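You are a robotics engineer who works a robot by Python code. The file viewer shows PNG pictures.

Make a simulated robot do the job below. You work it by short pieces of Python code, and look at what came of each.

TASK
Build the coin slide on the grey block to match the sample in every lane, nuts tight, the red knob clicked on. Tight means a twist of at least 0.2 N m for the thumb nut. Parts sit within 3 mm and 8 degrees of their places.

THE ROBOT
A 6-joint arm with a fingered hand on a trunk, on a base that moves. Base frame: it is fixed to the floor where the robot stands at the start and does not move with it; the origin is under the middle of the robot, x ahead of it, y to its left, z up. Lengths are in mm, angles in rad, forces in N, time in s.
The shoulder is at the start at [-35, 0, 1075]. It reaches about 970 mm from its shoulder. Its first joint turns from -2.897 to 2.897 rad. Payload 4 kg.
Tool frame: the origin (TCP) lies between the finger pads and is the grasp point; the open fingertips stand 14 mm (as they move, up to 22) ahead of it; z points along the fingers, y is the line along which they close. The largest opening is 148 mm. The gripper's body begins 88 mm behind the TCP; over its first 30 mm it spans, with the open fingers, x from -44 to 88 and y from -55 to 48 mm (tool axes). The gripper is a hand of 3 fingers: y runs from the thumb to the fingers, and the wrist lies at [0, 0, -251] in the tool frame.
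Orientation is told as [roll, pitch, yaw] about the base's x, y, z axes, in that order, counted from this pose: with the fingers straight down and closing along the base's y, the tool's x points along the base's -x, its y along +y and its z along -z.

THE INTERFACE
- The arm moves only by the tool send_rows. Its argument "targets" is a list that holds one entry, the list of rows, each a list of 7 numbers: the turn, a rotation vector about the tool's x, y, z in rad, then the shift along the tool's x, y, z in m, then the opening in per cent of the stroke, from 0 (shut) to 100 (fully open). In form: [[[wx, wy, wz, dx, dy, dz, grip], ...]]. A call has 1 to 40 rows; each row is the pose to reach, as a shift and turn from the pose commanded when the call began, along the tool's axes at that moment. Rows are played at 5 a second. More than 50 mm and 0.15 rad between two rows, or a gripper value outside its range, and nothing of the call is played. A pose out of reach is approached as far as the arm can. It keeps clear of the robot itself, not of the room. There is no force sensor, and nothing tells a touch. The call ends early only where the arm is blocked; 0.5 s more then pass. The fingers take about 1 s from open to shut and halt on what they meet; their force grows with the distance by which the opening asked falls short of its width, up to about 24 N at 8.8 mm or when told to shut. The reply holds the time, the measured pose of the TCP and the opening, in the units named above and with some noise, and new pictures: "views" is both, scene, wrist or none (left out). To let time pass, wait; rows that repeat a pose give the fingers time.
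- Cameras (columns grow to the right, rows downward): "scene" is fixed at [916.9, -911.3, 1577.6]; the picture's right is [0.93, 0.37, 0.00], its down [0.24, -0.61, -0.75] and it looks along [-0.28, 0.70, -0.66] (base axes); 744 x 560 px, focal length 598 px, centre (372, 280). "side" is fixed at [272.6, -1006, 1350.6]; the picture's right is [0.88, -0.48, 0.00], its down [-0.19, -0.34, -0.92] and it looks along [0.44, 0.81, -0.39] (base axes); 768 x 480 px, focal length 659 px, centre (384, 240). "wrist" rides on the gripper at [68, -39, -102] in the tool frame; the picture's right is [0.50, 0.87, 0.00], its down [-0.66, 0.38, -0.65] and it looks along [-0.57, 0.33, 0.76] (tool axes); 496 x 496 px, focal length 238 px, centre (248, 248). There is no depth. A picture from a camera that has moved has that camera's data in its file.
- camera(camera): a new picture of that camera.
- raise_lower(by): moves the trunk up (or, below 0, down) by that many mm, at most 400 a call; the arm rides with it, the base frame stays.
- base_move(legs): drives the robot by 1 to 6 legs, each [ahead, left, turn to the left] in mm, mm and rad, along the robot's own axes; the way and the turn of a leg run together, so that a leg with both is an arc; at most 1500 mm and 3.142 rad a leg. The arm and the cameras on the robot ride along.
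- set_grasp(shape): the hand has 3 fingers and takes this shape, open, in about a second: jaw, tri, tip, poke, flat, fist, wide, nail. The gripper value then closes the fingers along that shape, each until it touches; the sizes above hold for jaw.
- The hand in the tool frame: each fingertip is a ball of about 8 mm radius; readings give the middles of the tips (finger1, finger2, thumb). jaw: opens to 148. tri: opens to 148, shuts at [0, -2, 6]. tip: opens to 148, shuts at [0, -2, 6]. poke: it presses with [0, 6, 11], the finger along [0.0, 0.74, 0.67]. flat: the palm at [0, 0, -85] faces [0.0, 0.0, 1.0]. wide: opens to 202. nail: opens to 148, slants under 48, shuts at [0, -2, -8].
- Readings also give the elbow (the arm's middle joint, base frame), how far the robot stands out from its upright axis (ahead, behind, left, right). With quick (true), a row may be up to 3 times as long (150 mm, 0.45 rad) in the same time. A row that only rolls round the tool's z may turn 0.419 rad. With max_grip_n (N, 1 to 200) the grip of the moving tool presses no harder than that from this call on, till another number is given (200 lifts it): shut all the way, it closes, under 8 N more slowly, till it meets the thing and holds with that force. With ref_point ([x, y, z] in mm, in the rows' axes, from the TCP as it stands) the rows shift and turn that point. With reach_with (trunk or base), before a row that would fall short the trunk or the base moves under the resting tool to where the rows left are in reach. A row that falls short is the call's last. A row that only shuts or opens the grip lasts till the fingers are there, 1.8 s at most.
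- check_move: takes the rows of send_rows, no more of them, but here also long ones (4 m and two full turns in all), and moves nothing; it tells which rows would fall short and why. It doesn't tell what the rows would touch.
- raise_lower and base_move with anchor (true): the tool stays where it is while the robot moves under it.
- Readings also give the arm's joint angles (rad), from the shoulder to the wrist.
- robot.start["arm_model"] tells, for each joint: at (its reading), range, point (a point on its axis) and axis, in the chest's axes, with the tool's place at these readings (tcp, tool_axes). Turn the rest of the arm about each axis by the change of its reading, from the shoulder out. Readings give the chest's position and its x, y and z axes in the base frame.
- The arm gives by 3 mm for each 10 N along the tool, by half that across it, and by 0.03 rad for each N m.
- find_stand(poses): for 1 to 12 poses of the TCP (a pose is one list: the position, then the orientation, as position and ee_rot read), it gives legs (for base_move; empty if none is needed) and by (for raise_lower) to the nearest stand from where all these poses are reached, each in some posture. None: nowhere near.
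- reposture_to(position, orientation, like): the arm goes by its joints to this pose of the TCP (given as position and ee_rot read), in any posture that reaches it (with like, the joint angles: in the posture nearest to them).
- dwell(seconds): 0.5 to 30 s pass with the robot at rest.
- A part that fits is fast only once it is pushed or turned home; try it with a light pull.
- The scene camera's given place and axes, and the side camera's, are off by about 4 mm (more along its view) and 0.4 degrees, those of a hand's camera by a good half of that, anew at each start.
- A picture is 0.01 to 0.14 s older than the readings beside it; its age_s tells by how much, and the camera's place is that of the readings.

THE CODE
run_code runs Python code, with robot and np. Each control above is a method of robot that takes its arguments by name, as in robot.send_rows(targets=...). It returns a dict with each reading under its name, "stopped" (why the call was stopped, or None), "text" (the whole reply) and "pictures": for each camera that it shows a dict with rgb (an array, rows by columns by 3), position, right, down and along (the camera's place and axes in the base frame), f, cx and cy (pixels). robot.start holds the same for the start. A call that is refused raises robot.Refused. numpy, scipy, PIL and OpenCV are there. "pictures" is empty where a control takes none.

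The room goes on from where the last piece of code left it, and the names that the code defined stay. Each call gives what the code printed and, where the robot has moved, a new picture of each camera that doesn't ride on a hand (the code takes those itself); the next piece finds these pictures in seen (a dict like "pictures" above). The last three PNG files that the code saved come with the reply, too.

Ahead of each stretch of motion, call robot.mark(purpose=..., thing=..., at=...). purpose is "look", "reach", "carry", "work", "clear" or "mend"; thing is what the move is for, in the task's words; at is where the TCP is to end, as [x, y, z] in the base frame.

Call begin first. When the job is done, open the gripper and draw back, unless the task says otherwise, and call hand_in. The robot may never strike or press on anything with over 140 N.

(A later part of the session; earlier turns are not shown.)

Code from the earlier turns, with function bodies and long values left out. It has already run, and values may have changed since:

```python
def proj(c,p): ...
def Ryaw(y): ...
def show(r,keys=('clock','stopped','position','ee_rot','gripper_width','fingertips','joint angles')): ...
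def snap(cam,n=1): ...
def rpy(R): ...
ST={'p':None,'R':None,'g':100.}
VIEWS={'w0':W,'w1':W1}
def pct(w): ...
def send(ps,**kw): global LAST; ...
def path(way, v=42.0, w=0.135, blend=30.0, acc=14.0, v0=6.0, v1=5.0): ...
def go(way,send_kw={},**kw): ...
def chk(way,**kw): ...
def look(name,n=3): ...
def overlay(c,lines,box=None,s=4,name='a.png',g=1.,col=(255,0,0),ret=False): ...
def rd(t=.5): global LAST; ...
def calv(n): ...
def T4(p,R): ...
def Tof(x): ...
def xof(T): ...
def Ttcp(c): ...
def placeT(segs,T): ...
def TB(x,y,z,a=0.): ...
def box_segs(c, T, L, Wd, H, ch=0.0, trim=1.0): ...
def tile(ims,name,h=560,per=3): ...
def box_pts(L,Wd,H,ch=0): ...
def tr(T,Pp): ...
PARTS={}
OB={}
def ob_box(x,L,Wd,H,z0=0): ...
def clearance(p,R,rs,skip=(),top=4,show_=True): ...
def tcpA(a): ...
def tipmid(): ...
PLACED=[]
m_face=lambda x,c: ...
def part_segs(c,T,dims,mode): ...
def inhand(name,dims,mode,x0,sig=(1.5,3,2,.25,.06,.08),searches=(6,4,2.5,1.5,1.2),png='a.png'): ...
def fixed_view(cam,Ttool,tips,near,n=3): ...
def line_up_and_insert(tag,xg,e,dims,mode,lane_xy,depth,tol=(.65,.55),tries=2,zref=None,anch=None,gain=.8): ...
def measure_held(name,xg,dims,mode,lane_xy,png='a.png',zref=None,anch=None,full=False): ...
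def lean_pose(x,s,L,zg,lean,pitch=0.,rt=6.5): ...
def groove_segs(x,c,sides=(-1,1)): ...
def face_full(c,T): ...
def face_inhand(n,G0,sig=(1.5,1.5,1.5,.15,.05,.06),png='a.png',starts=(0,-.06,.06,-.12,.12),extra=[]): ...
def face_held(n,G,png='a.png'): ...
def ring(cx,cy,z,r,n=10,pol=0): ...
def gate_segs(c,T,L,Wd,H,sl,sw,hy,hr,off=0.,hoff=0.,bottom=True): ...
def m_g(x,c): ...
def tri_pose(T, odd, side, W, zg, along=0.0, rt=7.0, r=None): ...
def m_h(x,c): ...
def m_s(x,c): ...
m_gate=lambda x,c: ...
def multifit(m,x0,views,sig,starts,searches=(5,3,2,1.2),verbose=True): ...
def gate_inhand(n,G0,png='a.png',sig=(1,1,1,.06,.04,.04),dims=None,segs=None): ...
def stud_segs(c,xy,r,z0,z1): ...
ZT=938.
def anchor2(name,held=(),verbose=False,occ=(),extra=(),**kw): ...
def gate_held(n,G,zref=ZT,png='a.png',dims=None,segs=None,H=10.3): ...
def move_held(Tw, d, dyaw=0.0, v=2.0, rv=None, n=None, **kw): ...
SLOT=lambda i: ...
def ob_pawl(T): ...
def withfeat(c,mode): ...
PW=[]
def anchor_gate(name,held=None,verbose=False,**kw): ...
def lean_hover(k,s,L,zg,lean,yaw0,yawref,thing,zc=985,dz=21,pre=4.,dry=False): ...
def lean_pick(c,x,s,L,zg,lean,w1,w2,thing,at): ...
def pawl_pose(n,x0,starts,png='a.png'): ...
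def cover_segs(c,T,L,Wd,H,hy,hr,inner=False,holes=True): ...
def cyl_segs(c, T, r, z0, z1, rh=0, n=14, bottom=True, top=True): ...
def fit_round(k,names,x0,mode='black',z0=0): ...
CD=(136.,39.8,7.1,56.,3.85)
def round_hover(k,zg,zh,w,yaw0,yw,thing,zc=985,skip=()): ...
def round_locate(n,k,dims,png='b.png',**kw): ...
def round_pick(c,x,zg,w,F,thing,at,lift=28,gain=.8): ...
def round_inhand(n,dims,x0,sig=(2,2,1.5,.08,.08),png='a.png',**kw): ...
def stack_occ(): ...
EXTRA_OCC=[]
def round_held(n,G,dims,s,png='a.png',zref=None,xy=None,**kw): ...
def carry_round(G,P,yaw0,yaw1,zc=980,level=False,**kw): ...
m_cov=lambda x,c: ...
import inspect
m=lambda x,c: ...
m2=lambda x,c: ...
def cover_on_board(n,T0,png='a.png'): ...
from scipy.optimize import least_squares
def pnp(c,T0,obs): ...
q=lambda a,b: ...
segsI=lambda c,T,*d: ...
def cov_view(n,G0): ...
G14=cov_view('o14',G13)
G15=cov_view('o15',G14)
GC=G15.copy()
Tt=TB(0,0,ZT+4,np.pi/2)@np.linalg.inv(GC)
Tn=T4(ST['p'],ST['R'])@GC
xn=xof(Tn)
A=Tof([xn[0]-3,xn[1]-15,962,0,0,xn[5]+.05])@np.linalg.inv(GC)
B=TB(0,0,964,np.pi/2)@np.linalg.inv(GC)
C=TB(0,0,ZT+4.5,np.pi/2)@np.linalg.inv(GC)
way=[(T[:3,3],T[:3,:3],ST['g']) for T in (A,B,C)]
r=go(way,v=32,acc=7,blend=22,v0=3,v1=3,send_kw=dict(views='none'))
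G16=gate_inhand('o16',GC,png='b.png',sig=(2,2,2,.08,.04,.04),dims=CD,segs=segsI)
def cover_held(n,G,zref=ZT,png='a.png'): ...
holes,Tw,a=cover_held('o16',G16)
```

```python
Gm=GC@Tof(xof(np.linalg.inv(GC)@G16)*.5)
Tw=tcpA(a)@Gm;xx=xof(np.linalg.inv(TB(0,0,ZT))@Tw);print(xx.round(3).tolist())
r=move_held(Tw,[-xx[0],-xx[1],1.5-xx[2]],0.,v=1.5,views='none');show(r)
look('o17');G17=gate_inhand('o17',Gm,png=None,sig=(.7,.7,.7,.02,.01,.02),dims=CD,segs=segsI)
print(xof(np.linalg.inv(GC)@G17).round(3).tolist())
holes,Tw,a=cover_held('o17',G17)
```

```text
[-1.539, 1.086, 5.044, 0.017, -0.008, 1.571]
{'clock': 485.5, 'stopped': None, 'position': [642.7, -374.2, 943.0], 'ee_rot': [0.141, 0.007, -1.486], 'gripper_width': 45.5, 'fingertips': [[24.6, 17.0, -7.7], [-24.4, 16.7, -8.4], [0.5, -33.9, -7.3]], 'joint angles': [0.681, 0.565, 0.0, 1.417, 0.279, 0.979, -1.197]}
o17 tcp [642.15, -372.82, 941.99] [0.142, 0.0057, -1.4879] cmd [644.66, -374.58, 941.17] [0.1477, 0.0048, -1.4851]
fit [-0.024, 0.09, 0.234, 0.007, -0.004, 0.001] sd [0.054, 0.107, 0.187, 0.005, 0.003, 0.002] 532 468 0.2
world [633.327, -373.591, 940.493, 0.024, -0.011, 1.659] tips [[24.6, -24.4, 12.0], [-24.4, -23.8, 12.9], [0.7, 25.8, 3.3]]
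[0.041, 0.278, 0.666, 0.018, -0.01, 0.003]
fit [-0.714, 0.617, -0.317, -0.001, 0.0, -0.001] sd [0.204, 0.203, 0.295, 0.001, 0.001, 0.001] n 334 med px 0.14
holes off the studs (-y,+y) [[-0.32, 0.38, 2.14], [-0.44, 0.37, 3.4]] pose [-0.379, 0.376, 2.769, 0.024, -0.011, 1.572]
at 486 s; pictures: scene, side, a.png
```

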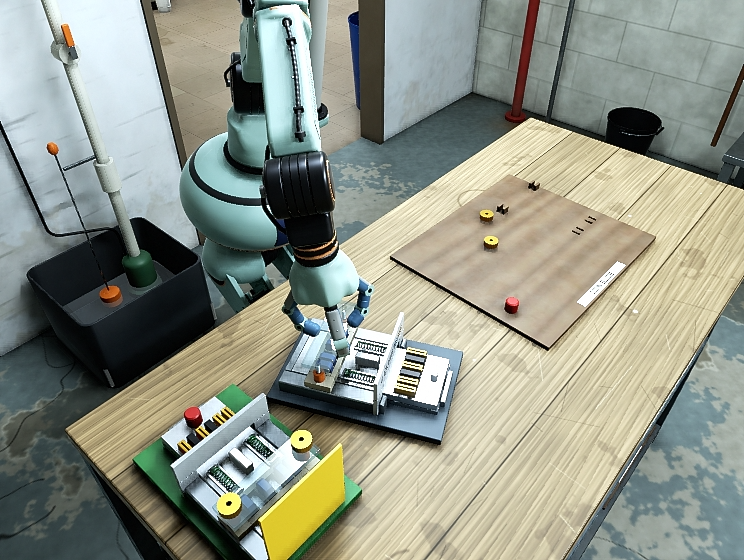

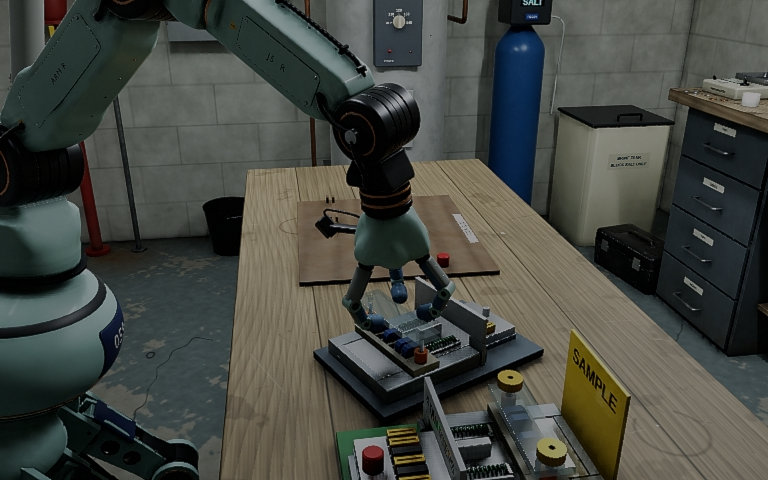

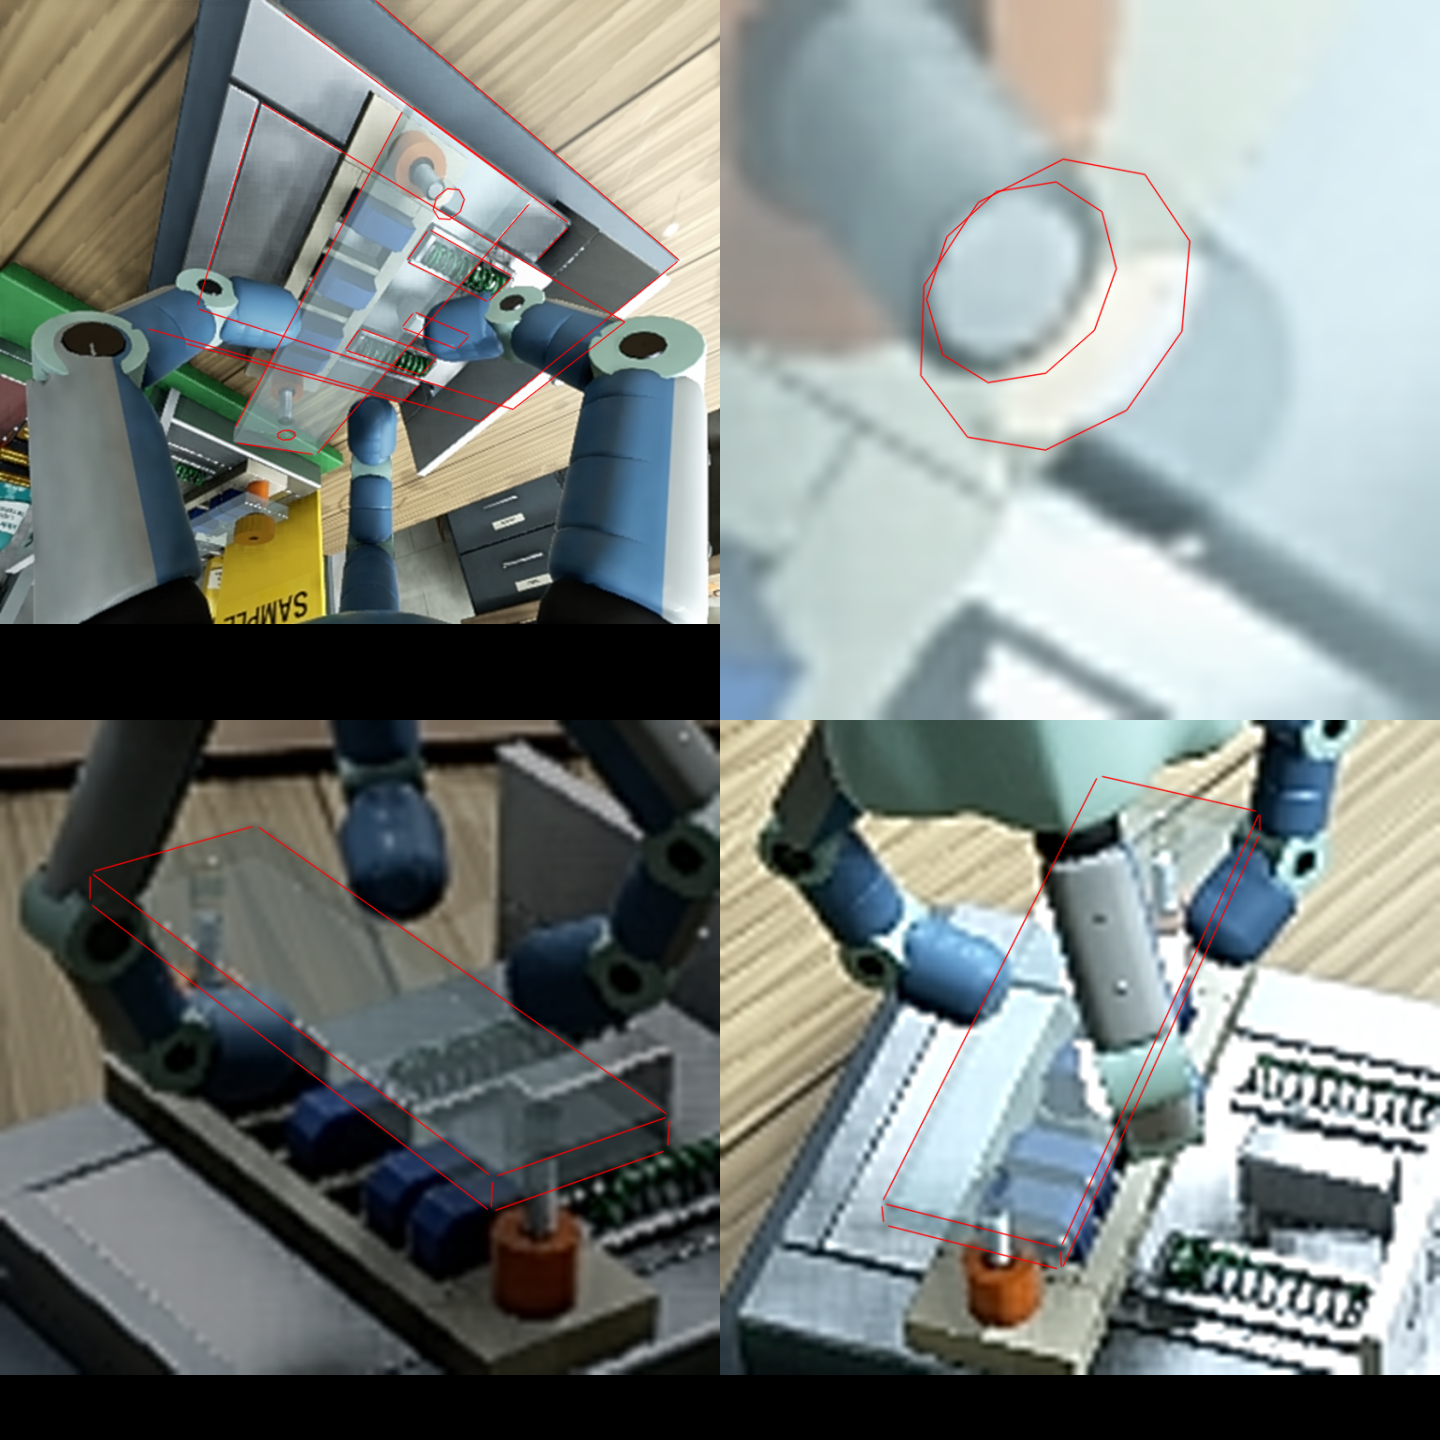

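```python
r=move_held(Tw,[.2,-.2,-7.5],0.,v=2.,views='none');show(r)
look('o18');G18=gate_inhand('o18',G17,png=None,sig=(1,1,1,.04,.03,.02),dims=CD,segs=segsI)
print(xof(np.linalg.inv(G17)@G18).round(3).tolist())
holes,Tw,a=cover_held('o18',G18)
```

```text
{'clock': 486.5, 'stopped': None, 'position': [643.3, -373.2, 934.0], 'ee_rot': [0.141, 0.007, -1.486], 'gripper_width': 45.5, 'fingertips': [[24.6, 17.0, -7.7], [-24.4, 16.7, -8.4], [0.5, -33.9, -7.3]], 'joint angles': [0.679, 0.576, 0.0, 1.422, 0.283, 0.963, -1.201]}
o18 tcp [643.17, -374.22, 933.36] [0.1436, 0.0059, -1.4868] cmd [644.87, -374.76, 933.67] [0.1477, 0.0048, -1.4851]
fit [0.094, 0.053, 0.076, 0.001, 0.0, 0.0] sd [0.057, 0.121, 0.208, 0.005, 0.003, 0.002] 547 438 0.22
world [634.291, -374.909, 931.925, 0.023, -0.01, 1.66] tips [[24.5, -24.5, 11.9], [-24.5, -23.8, 12.8], [0.6, 25.8, 3.2]]
[0.094, 0.053, 0.076, 0.001, 0.0, 0.0]
fit [0.023, -0.253, -1.036, -0.001, -0.0, 0.0] sd [0.193, 0.192, 0.29, 0.001, 0.001, 0.001] n 346 med px 0.17
holes off the studs (-y,+y) [[-0.18, -0.1, -5.75], [-0.36, -0.11, -4.47]] pose [-0.271, -0.104, -5.109, 0.023, -0.011, 1.572]
at 487 s; pictures: scene, side, a.png
```

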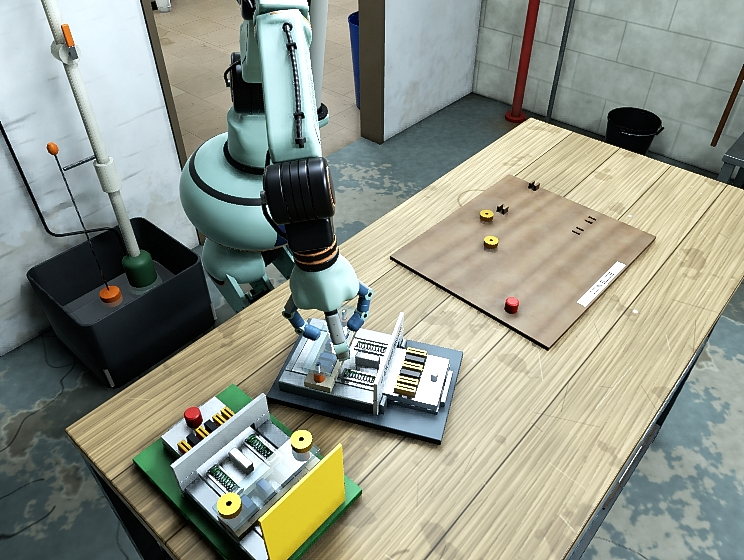

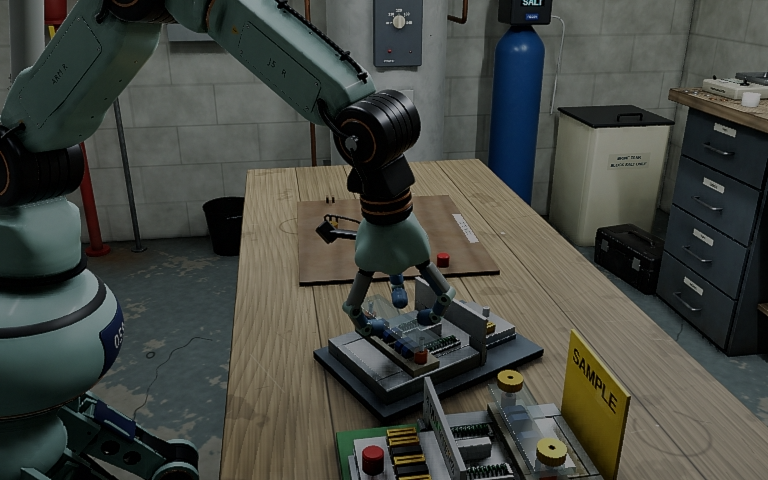

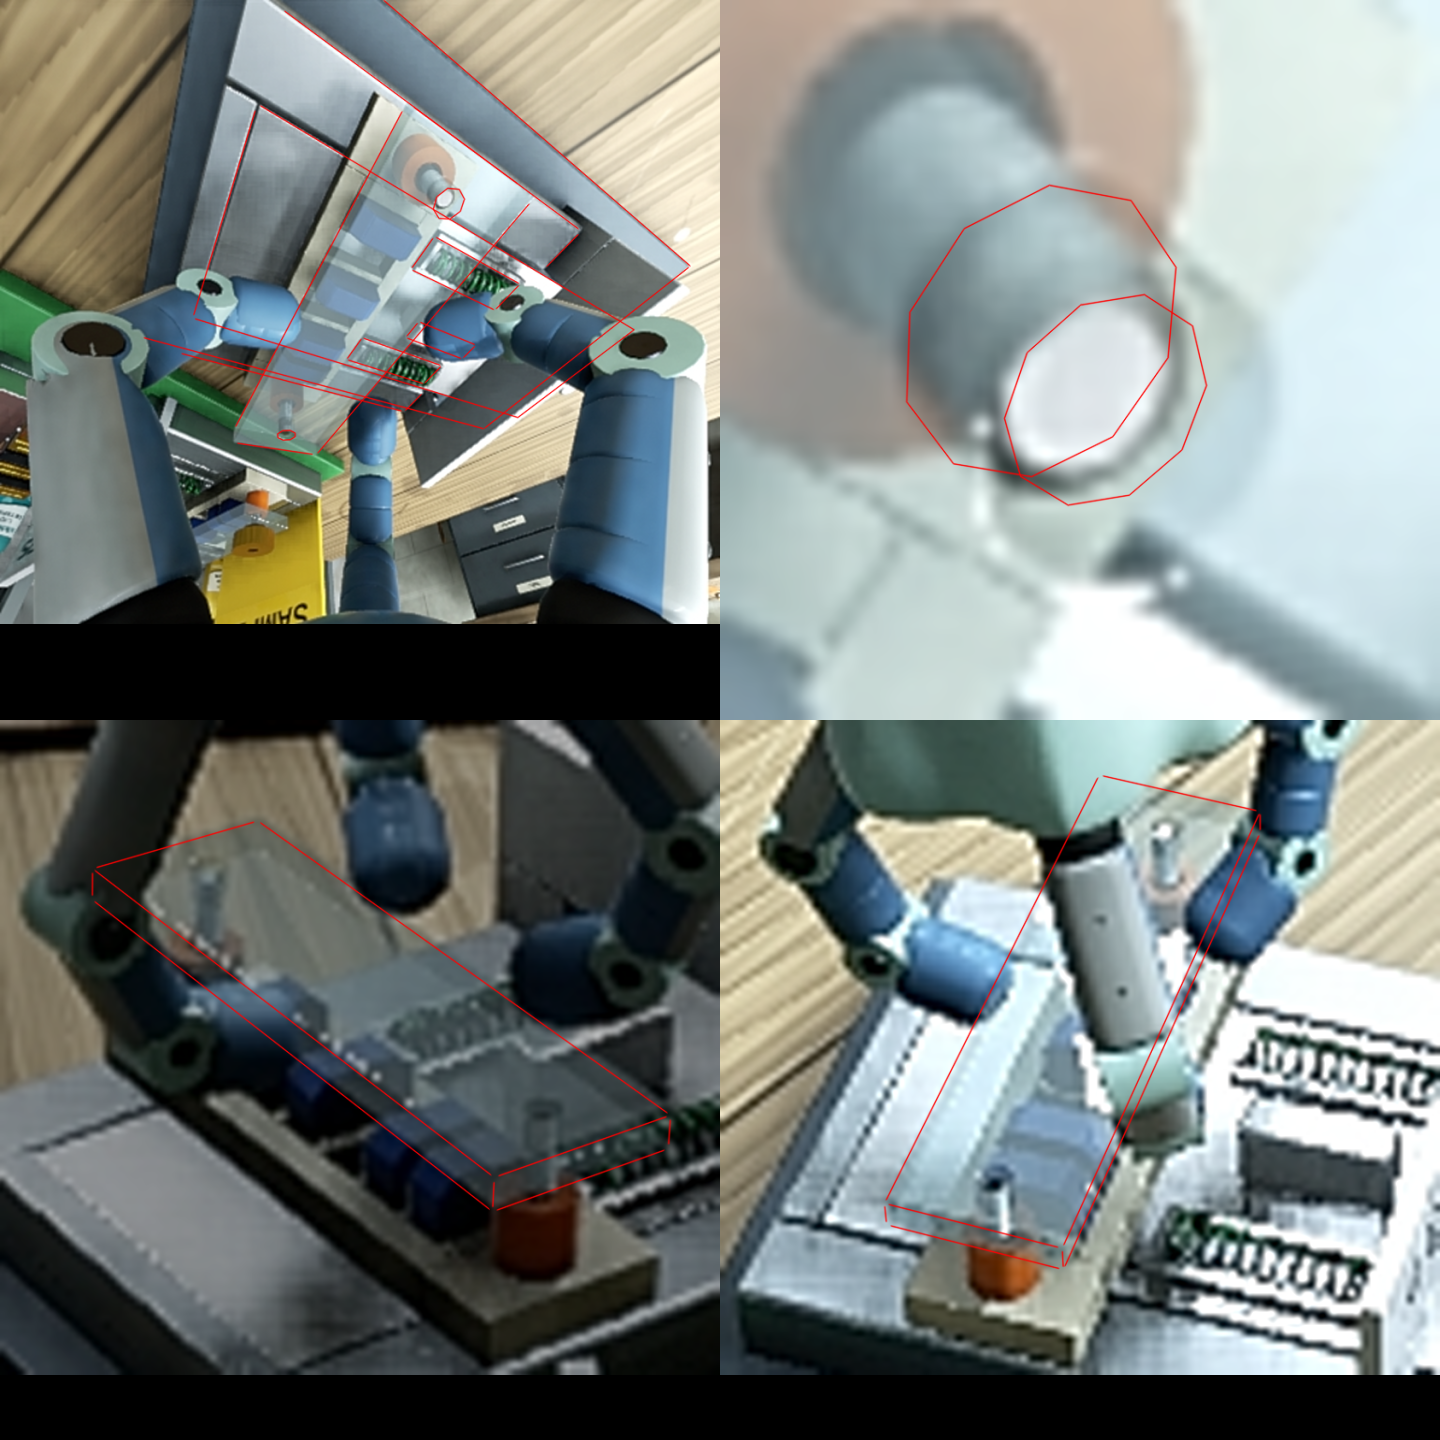

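```python
r=move_held(Tw,[.2,0,-11.3],0.,v=3.,rv=[0,-.015],views='none');show(r)
look('o19');G19=gate_inhand('o19',G18,png=None,sig=(1,1,1,.04,.03,.02),dims=CD,segs=segsI)
print(xof(np.linalg.inv(G18)@G19).round(3).tolist())
holes,Tw,a=cover_held('o19',G19,zref=922.)
```

```text
{'clock': 487.6, 'stopped': None, 'position': [644.0, -374.1, 924.5], 'ee_rot': [0.162, 0.003, -1.486], 'gripper_width': 45.8, 'fingertips': [[24.6, 17.0, -7.7], [-24.4, 16.7, -8.4], [0.5, -33.9, -7.3]], 'joint angles': [0.684, 0.583, 0.0, 1.445, 0.311, 0.927, -1.23]}
o19 tcp [643.33, -374.39, 925.03] [0.1621, 0.0006, -1.4886] cmd [645.06, -374.75, 922.53] [0.1627, 0.0048, -1.485]
fit [0.098, 0.2, 0.671, 0.015, 0.001, 0.002] sd [0.06, 0.118, 0.204, 0.005, 0.003, 0.002] 527 443 0.21
world [634.281, -374.994, 924.098, 0.02, -0.004, 1.661] tips [[24.3, -24.6, 11.7], [-24.7, -23.8, 12.5], [0.6, 25.6, 2.2]]
[0.098, 0.2, 0.671, 0.015, 0.001, 0.002]
fit [-0.041, -0.312, -0.317, -0.001, -0.001, -0.002] sd [0.179, 0.177, 0.24, 0.001, 0.001, 0.001] n 357 med px 0.14
holes off the studs (-y,+y) [[0.09, -0.02, 2.02], [-0.36, -0.02, 2.59]] pose [-0.134, -0.02, 2.304, 0.02, -0.005, 1.575]
at 488 s; pictures: scene, side, a.png
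```

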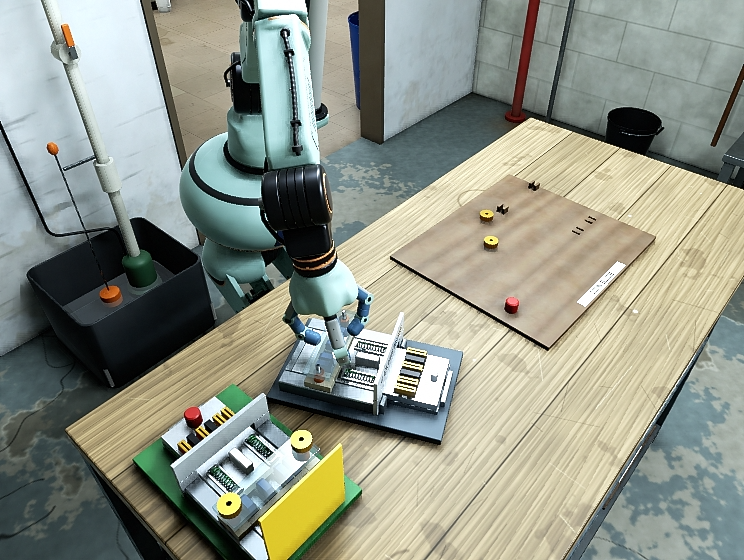

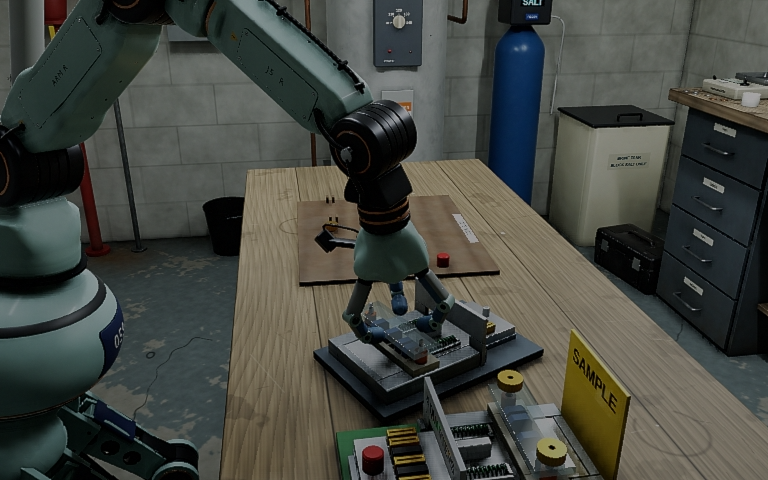

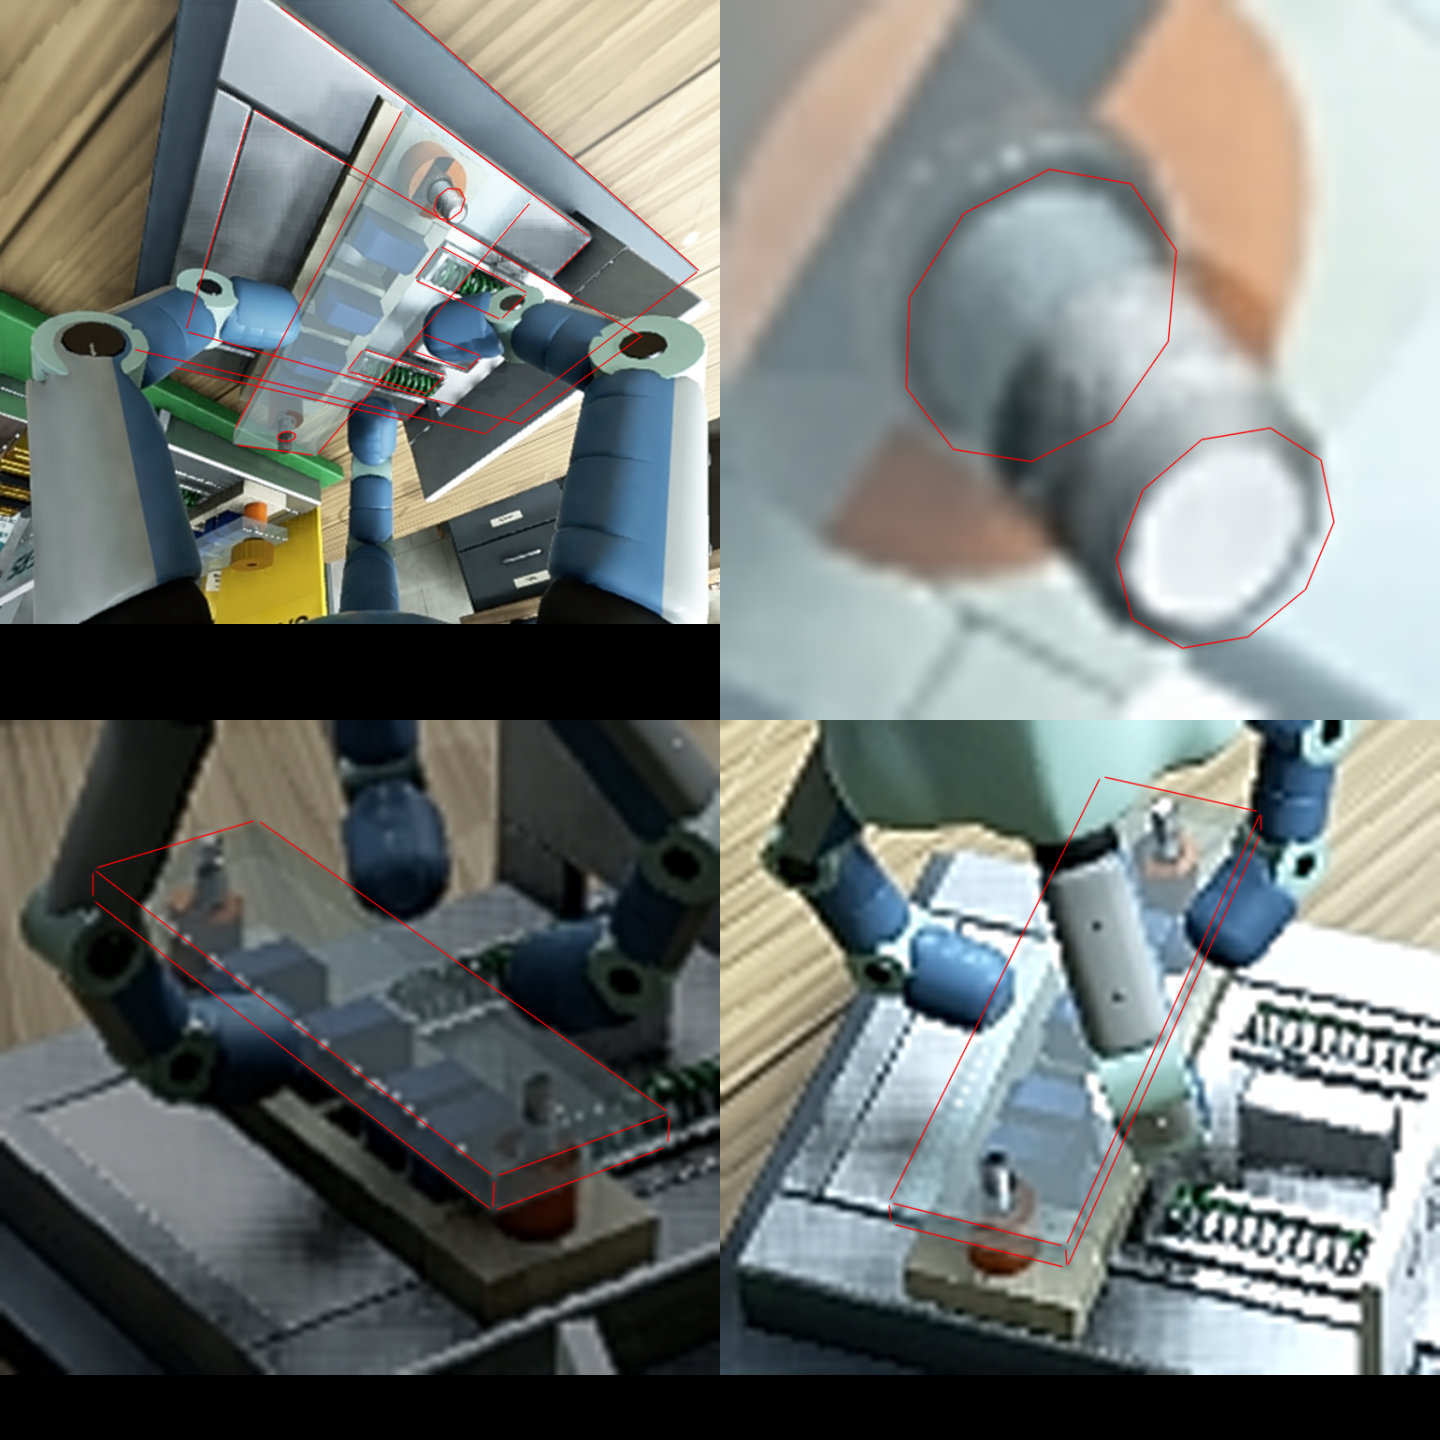

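```python
pu=np.r_[ST['p'][:2]+[0,6],980.]
robot.mark(purpose='clear',thing='clear cover',at=pu.round(1).tolist())
r=send([(ST['p']+[0,0,1.],ST['R'],pct(72))]*4,views='none');show(r)
look('o20');G20=gate_inhand('o20',G19,png=None,sig=(2,2,2,.04,.03,.02),dims=CD,segs=segsI)
holes,Tw,a=cover_held('o20',G20,zref=922.)
print(OB.keys())
```

```text
{'clock': 488.6, 'stopped': None, 'position': [644.1, -374.2, 924.1], 'ee_rot': [0.162, 0.001, -1.488], 'gripper_width': 71.8, 'fingertips': [[38.4, 21.6, 5.5], [-39.4, 21.7, 6.6], [0.8, -43.0, 6.7]], 'joint angles': [0.684, 0.585, 0.0, 1.443, 0.311, 0.929, -1.229]}
o20 tcp [643.43, -374.49, 924.7] [0.1615, 0.002, -1.4891] cmd [645.06, -374.75, 923.53] [0.1627, 0.0048, -1.485]
fit [0.219, 1.476, 0.448, -0.005, 0.005, -0.001] sd [0.051, 0.117, 0.209, 0.005, 0.003, 0.002] 547 467 0.14
world [632.894, -375.008, 924.252, 0.015, -0.001, 1.66] tips [[37.8, -33.0, -1.0], [-40.0, -32.8, -2.1], [0.7, 30.6, -13.5]]
fit [-0.016, -0.353, -0.171, -0.002, -0.001, -0.002] sd [0.179, 0.174, 0.235, 0.001, 0.001, 0.001] n 366 med px 0.16
holes off the studs (-y,+y) [[-1.36, 0.17, 2.16], [-1.7, 0.16, 2.41]] pose [-1.534, 0.165, 2.287, 0.015, -0.002, 1.574]
dict_keys(['nutA', 'nutB', 'knob', 'cover', 'board', 'post', 'slide', 'handle', 'rail-1', 'lug-1', 'stud-1', 'spring-1', 'rail1', 'lug1', 'stud1', 'spring1', 'L4', 'L2', 'L1', 'L3', 'L5', 'L6', 'face', 'rim-1', 'rim1', 'gate', 'P1', 'P2', 'P6', 'P4', 'sp1', 'sp-1'])
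at 489 s; pictures: scene, side, a.png
```

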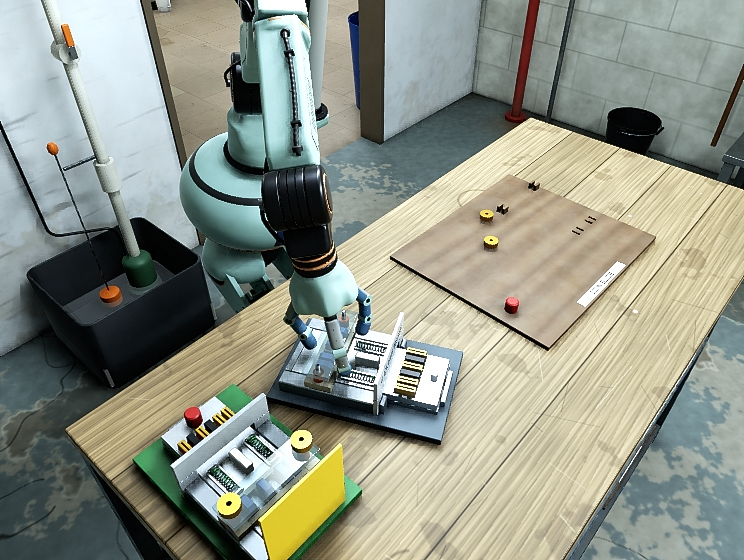

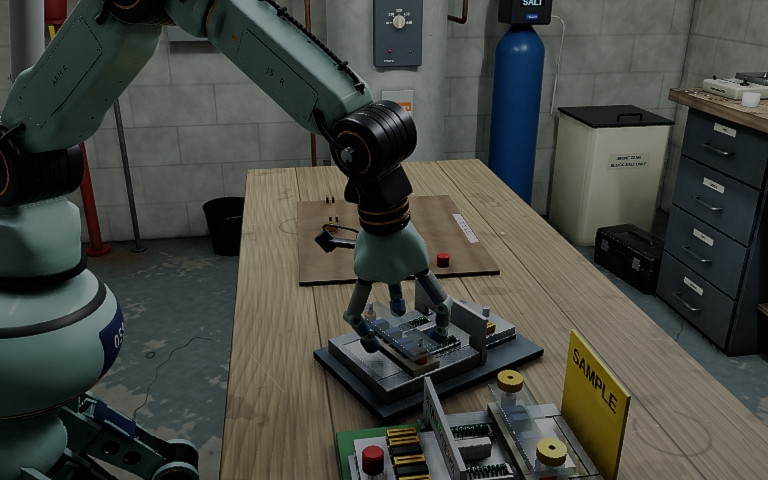

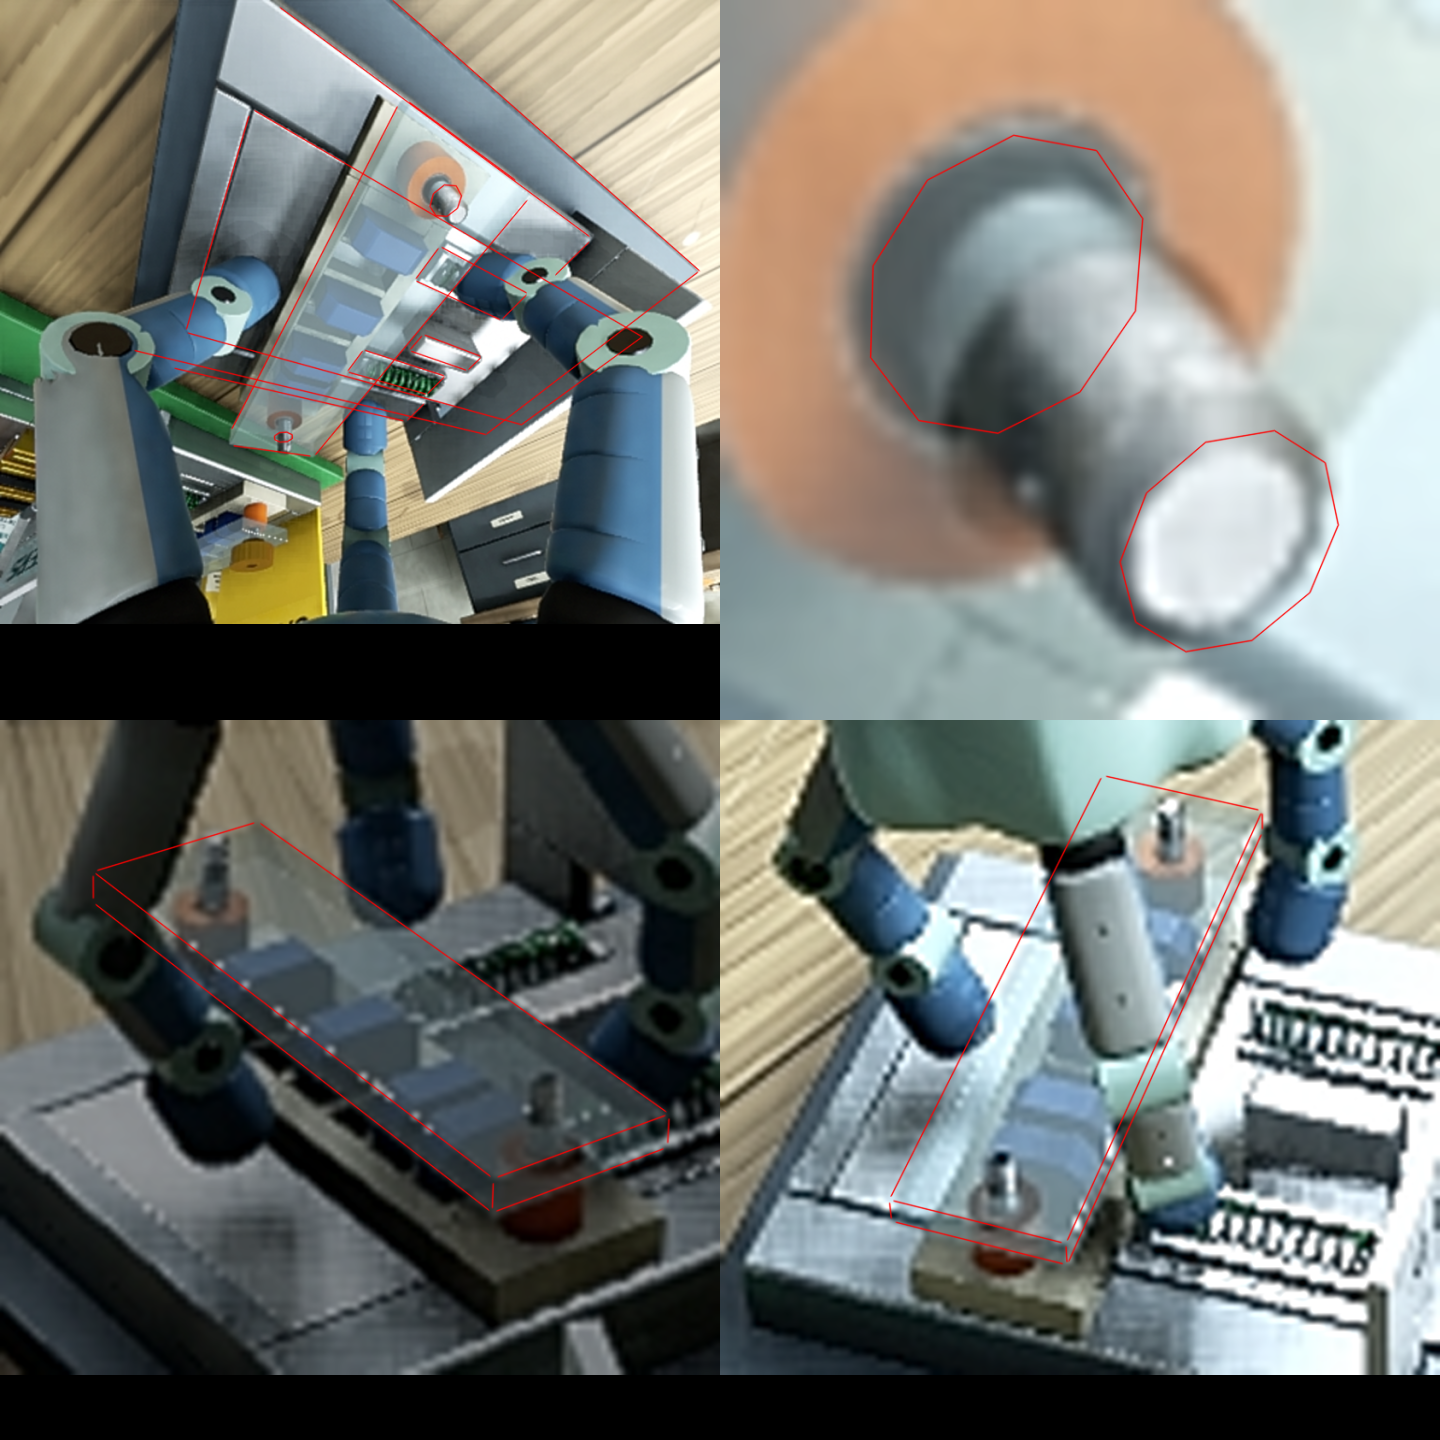

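```python
cs=calv(snap('scene',6));cd=calv(snap('side',6))
def tri2(uv1,uv2,c1=cs,c2=cd):
    s=least_squares(lambda p:np.r_[proj(c1,p)-uv1,proj(c2,p)-uv2],[650,-500,950]);return s.x,np.abs(s.fun).max()
overlay(cs,[],box=(190,400,380,560),s=6,name='a.png');overlay(cd,[],box=(470,310,660,480),s=6,name='b.png',g=.7)
for a_,b_ in (((340,444),(572,330)),((258,515),(630,395))):
    p,e=tri2(a_,b_);print(p,e,'to stud -1',np.linalg.norm(p[:2]-TB(0,-56,0)[:2,3]))
```

```text
a.png box 190 400 380 560 scale 6
b.png box 470 310 660 480 scale 6
[ 738.1 -568.5  995.7] 0.1596396160613267 to stud -1 169.91040589041157
[ 697.8 -680.4 1000.3] 2.8041504880936827 to stud -1 256.85892416815744
at 489 s; pictures: a.png, b.png
```

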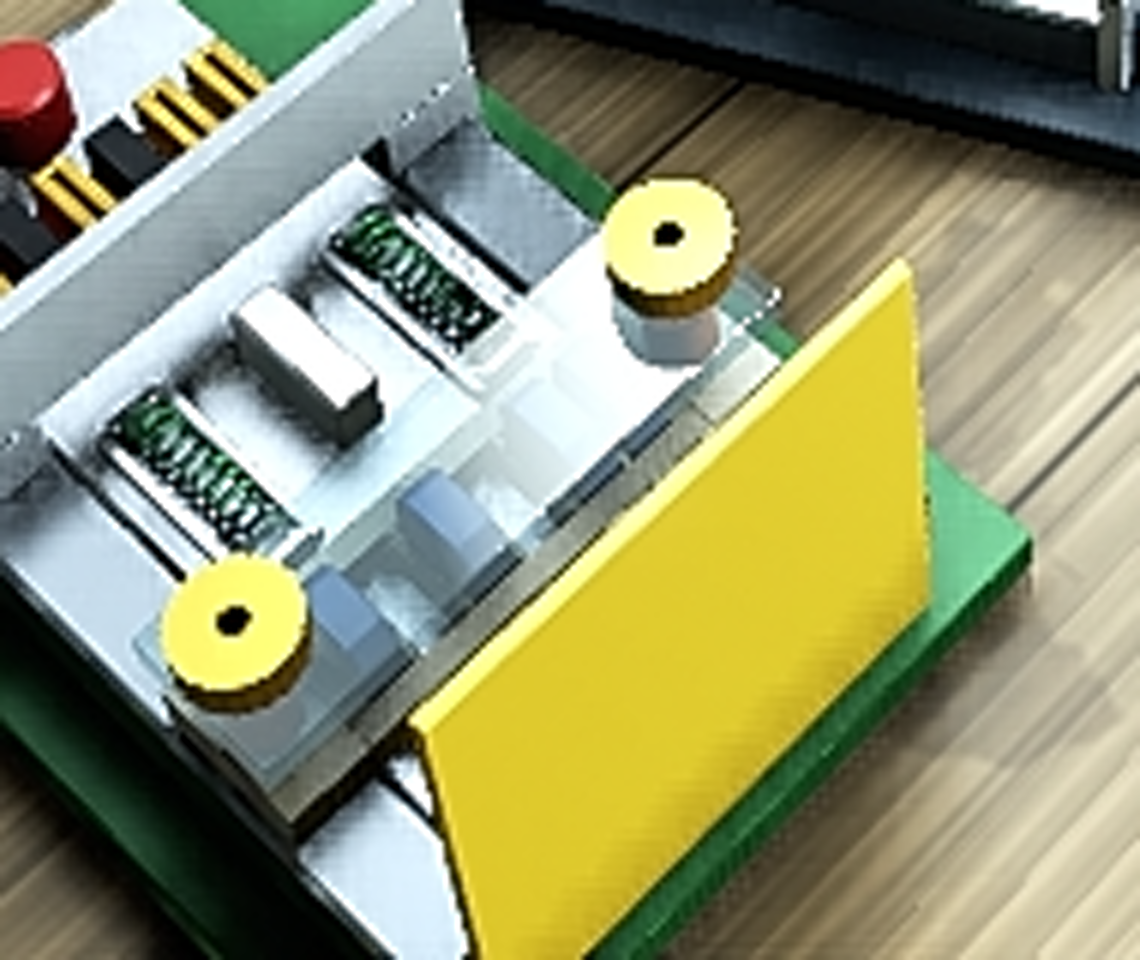

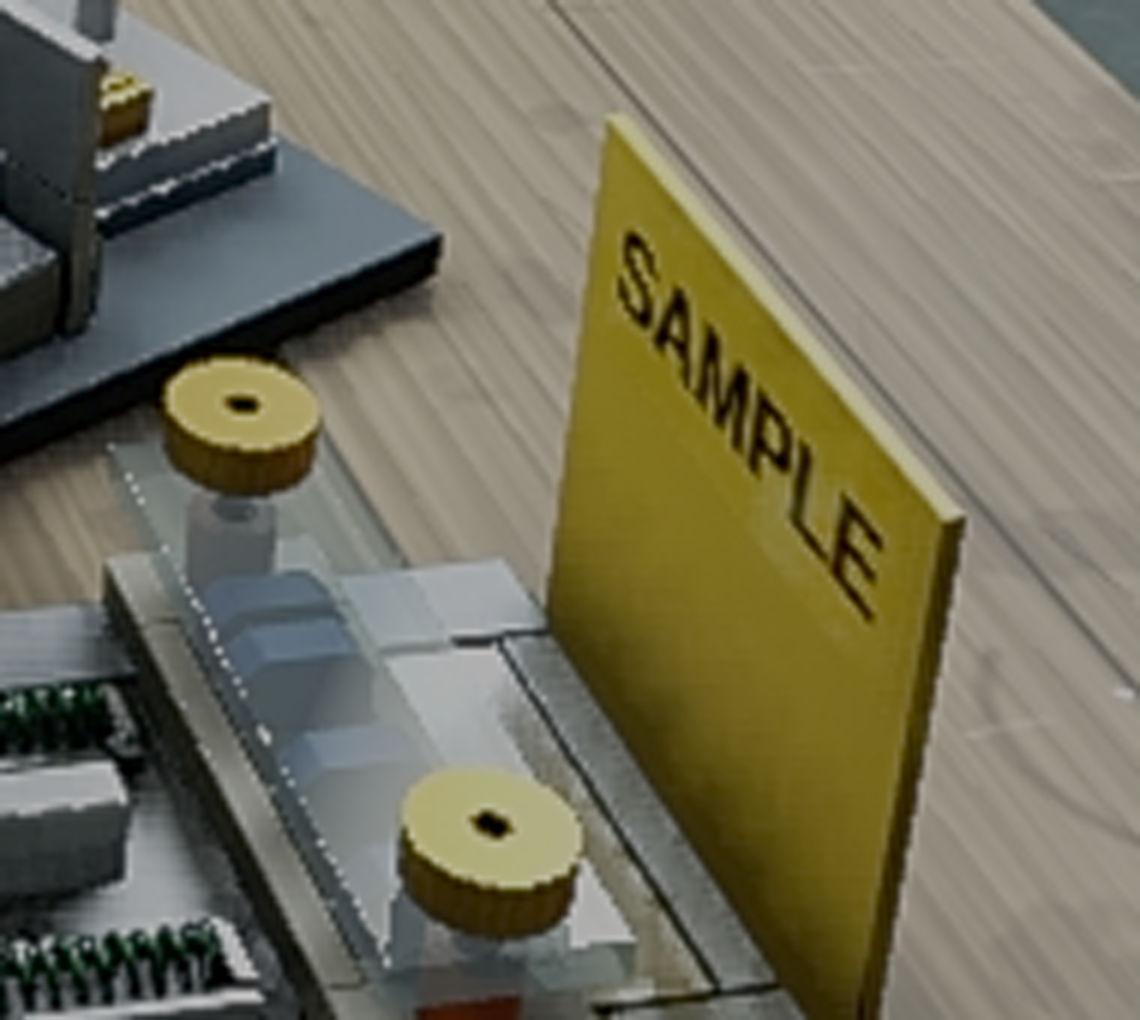

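```python
for a_,b_ in (((190+668/6,400+234/6),(470+241/6,310+404/6)),((190+233/6,400+620/6),(470+491/6,310+823/6))):
    print('sample nut top',tri2(a_,b_))
OB['cover']=ob_box(xof(TB(-1,0,923.5,np.pi/2)),136,40,7.2)
EXTRA_OCC.append(tr(TB(-1,0,923,np.pi/2),box_pts(139,43,9)))
ND=(13.5,5.7,15.5,2.87)
p0=ST['p'].copy();pn=np.r_[PARTS['nutA'][:2],945.];YN=-0.1
way=[(p0+[-1,0,40],ST['R'],ST['g']),(np.r_[p0[:2]+[8,25],985],Ryaw(-1.4),ST['g']),(np.r_[pn[:2],985],Ryaw(YN),ST['g']),(pn,Ryaw(YN),ST['g'])]
ps=path(way,blend=22,v0=4);print(len(ps),sorted(clearance(p,R,44.,skip=('slide',),show_=False)[0] for p,R,g in ps)[:4]);chk(way,blend=22,v0=4)
send(ps[:4],views='none') if False else None
robot.mark(purpose='reach',thing='thumb nut',at=np.r_[pn[:2],886].round(1).tolist())
r=go(way,blend=22,v0=4,send_kw=dict(views='none'));show(r)
r=robot.set_grasp(shape='jaw');LAST=r;ST['g']=100.
pd=np.r_[pn[:2],912.]
r=go([(pd,ST['R'],pct(44))],v=8,send_kw=dict(views='none'));show(r)
look('nA1');xA=round_locate('nA1','nutA',ND);print(xA)
```

```text
sample nut top (array([ 675.4, -550. ,  945.7]), np.float64(0.20277320403681642))
sample nut top (array([ 638.1, -655.7,  946.3]), np.float64(0.4439233058819241))
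18 [(3.3, 'cover', 'th'), (4.5, 'cover', 'f2'), (9.5, 'cover', 'th'), (26.0, 'cover', 'th')]
18 every row is in reach
fingertips at the last pose, as now bent (base frame): [[750.0, 36.0, 939.0], [827.0, 29.0, 939.0], [782.0, -32.0, 939.0]]
{'clock': 492.7, 'stopped': None, 'position': [786.4, 10.3, 944.4], 'ee_rot': [-0.004, 0.0, -0.103], 'gripper_width': 71.8, 'fingertips': [[38.4, 21.6, 5.5], [-38.3, 21.5, 5.5], [0.1, -43.4, 5.8]], 'joint angles': [-0.14, 0.384, 0.0, 1.665, -0.033, 0.925, -1.602]}
{'clock': 495.1, 'stopped': None, 'position': [786.5, 9.9, 912.5], 'ee_rot': [-0.004, -0.002, -0.103], 'gripper_width': 70.2, 'fingertips': [[32.5, 19.4, 5.7], [-33.1, 18.5, 6.1], [0.6, -47.8, 6.9]], 'joint angles': [-0.138, 0.429, 0.0, 1.695, -0.035, 0.85, -1.6]}
nA1 tcp [785.42, 10.22, 912.94] [-0.0015, -0.0015, -0.1055] cmd [786.26, 10.76, 912.0] [0.0, 0.0, -0.1]
fit [786.526, 9.473, 870.175] sd [0.307, 0.183, 0.511] 98 79 0.2
b.png box 199 161 299 256 scale 6
[786.5   9.5 870.2]
at 496 s; pictures: scene, side, b.png
```

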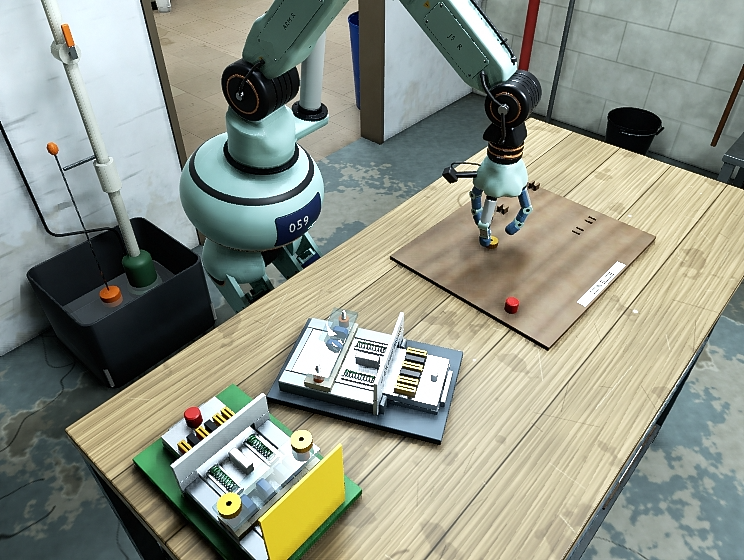

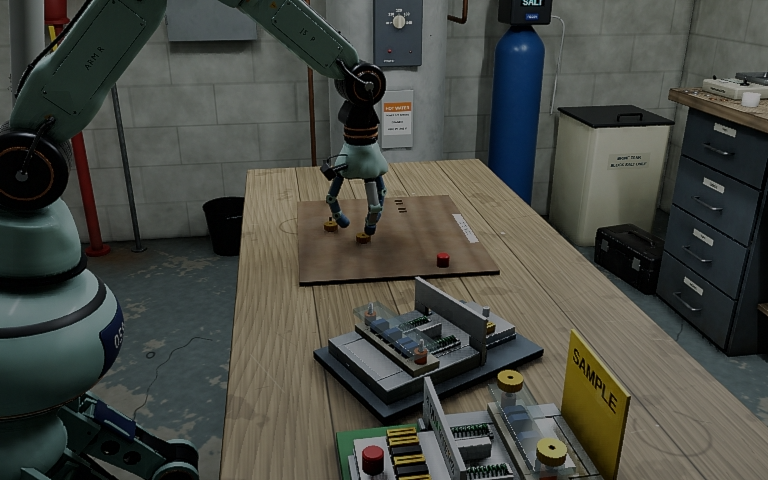

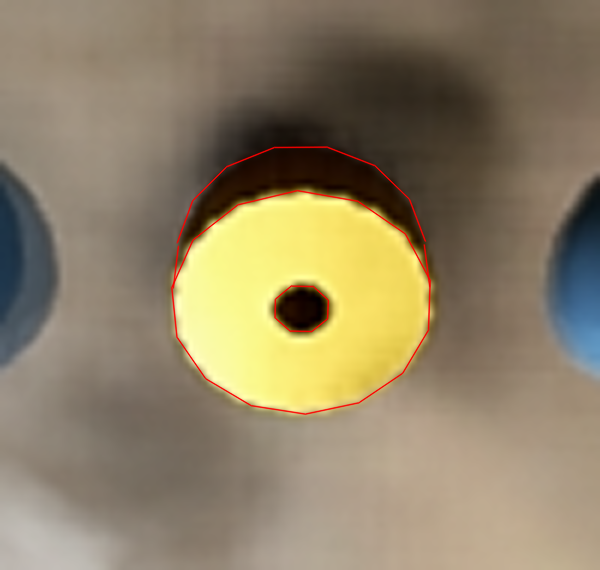

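```python
show(LAST)
round_pick(VIEWS['nA1'],xA,886.3,12,8,'thumb nut',TB(0,56,ZT+16)[:3,3])
look('nA2');GA,x=round_inhand('nA2',ND,x0=[0,0,-15.,0,0]);print(x)
```

```text
{'clock': 495.1, 'stopped': None, 'position': [786.5, 9.9, 912.5], 'ee_rot': [-0.004, -0.002, -0.103], 'gripper_width': 70.2, 'fingertips': [[32.5, 19.4, 5.7], [-33.1, 18.5, 6.1], [0.6, -47.8, 6.9]], 'joint angles': [-0.138, 0.429, 0.0, 1.695, -0.035, 0.85, -1.6]}
{'position': [786.2, 10.5, 885.2], 'fingertips': [[25.6, 14.3, 6.0], [-25.8, 14.6, 5.6], [0.1, -30.5, 5.9]]}
{'gripper_width': 19.5, 'fingertips': [[16.6, 10.5, 6.2], [-17.9, 9.9, 5.9], [-0.2, -16.7, 6.4]]}
{'clock': 499.6, 'stopped': None, 'position': [786.6, 9.8, 913.7], 'ee_rot': [-0.004, -0.002, -0.103], 'gripper_width': 19.5, 'fingertips': [[16.6, 10.5, 6.2], [-17.9, 9.9, 5.9], [-0.2, -16.7, 6.4]], 'joint angles': [-0.136, 0.429, 0.0, 1.691, -0.035, 0.852, -1.602]}
nA2 tcp [785.65, 10.05, 913.73] [-0.0039, -0.0027, -0.1042] cmd [787.15, 10.16, 913.33] [0.0, 0.0, -0.1]
fit [0.445, 1.775, -15.374, -0.002, -0.003] sd [0.577, 0.399, 0.817, 0.03, 0.024] 73 61 0.25
a.png box 203 190 303 285 scale 7
tips [[-17.0, 8.7, 9.2], [17.5, 8.1, 9.4], [-0.3, -18.5, 8.9]]
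[  0.4   1.8 -15.4  -0.   -0. ]
at 500 s; pictures: scene, side, a.png
```

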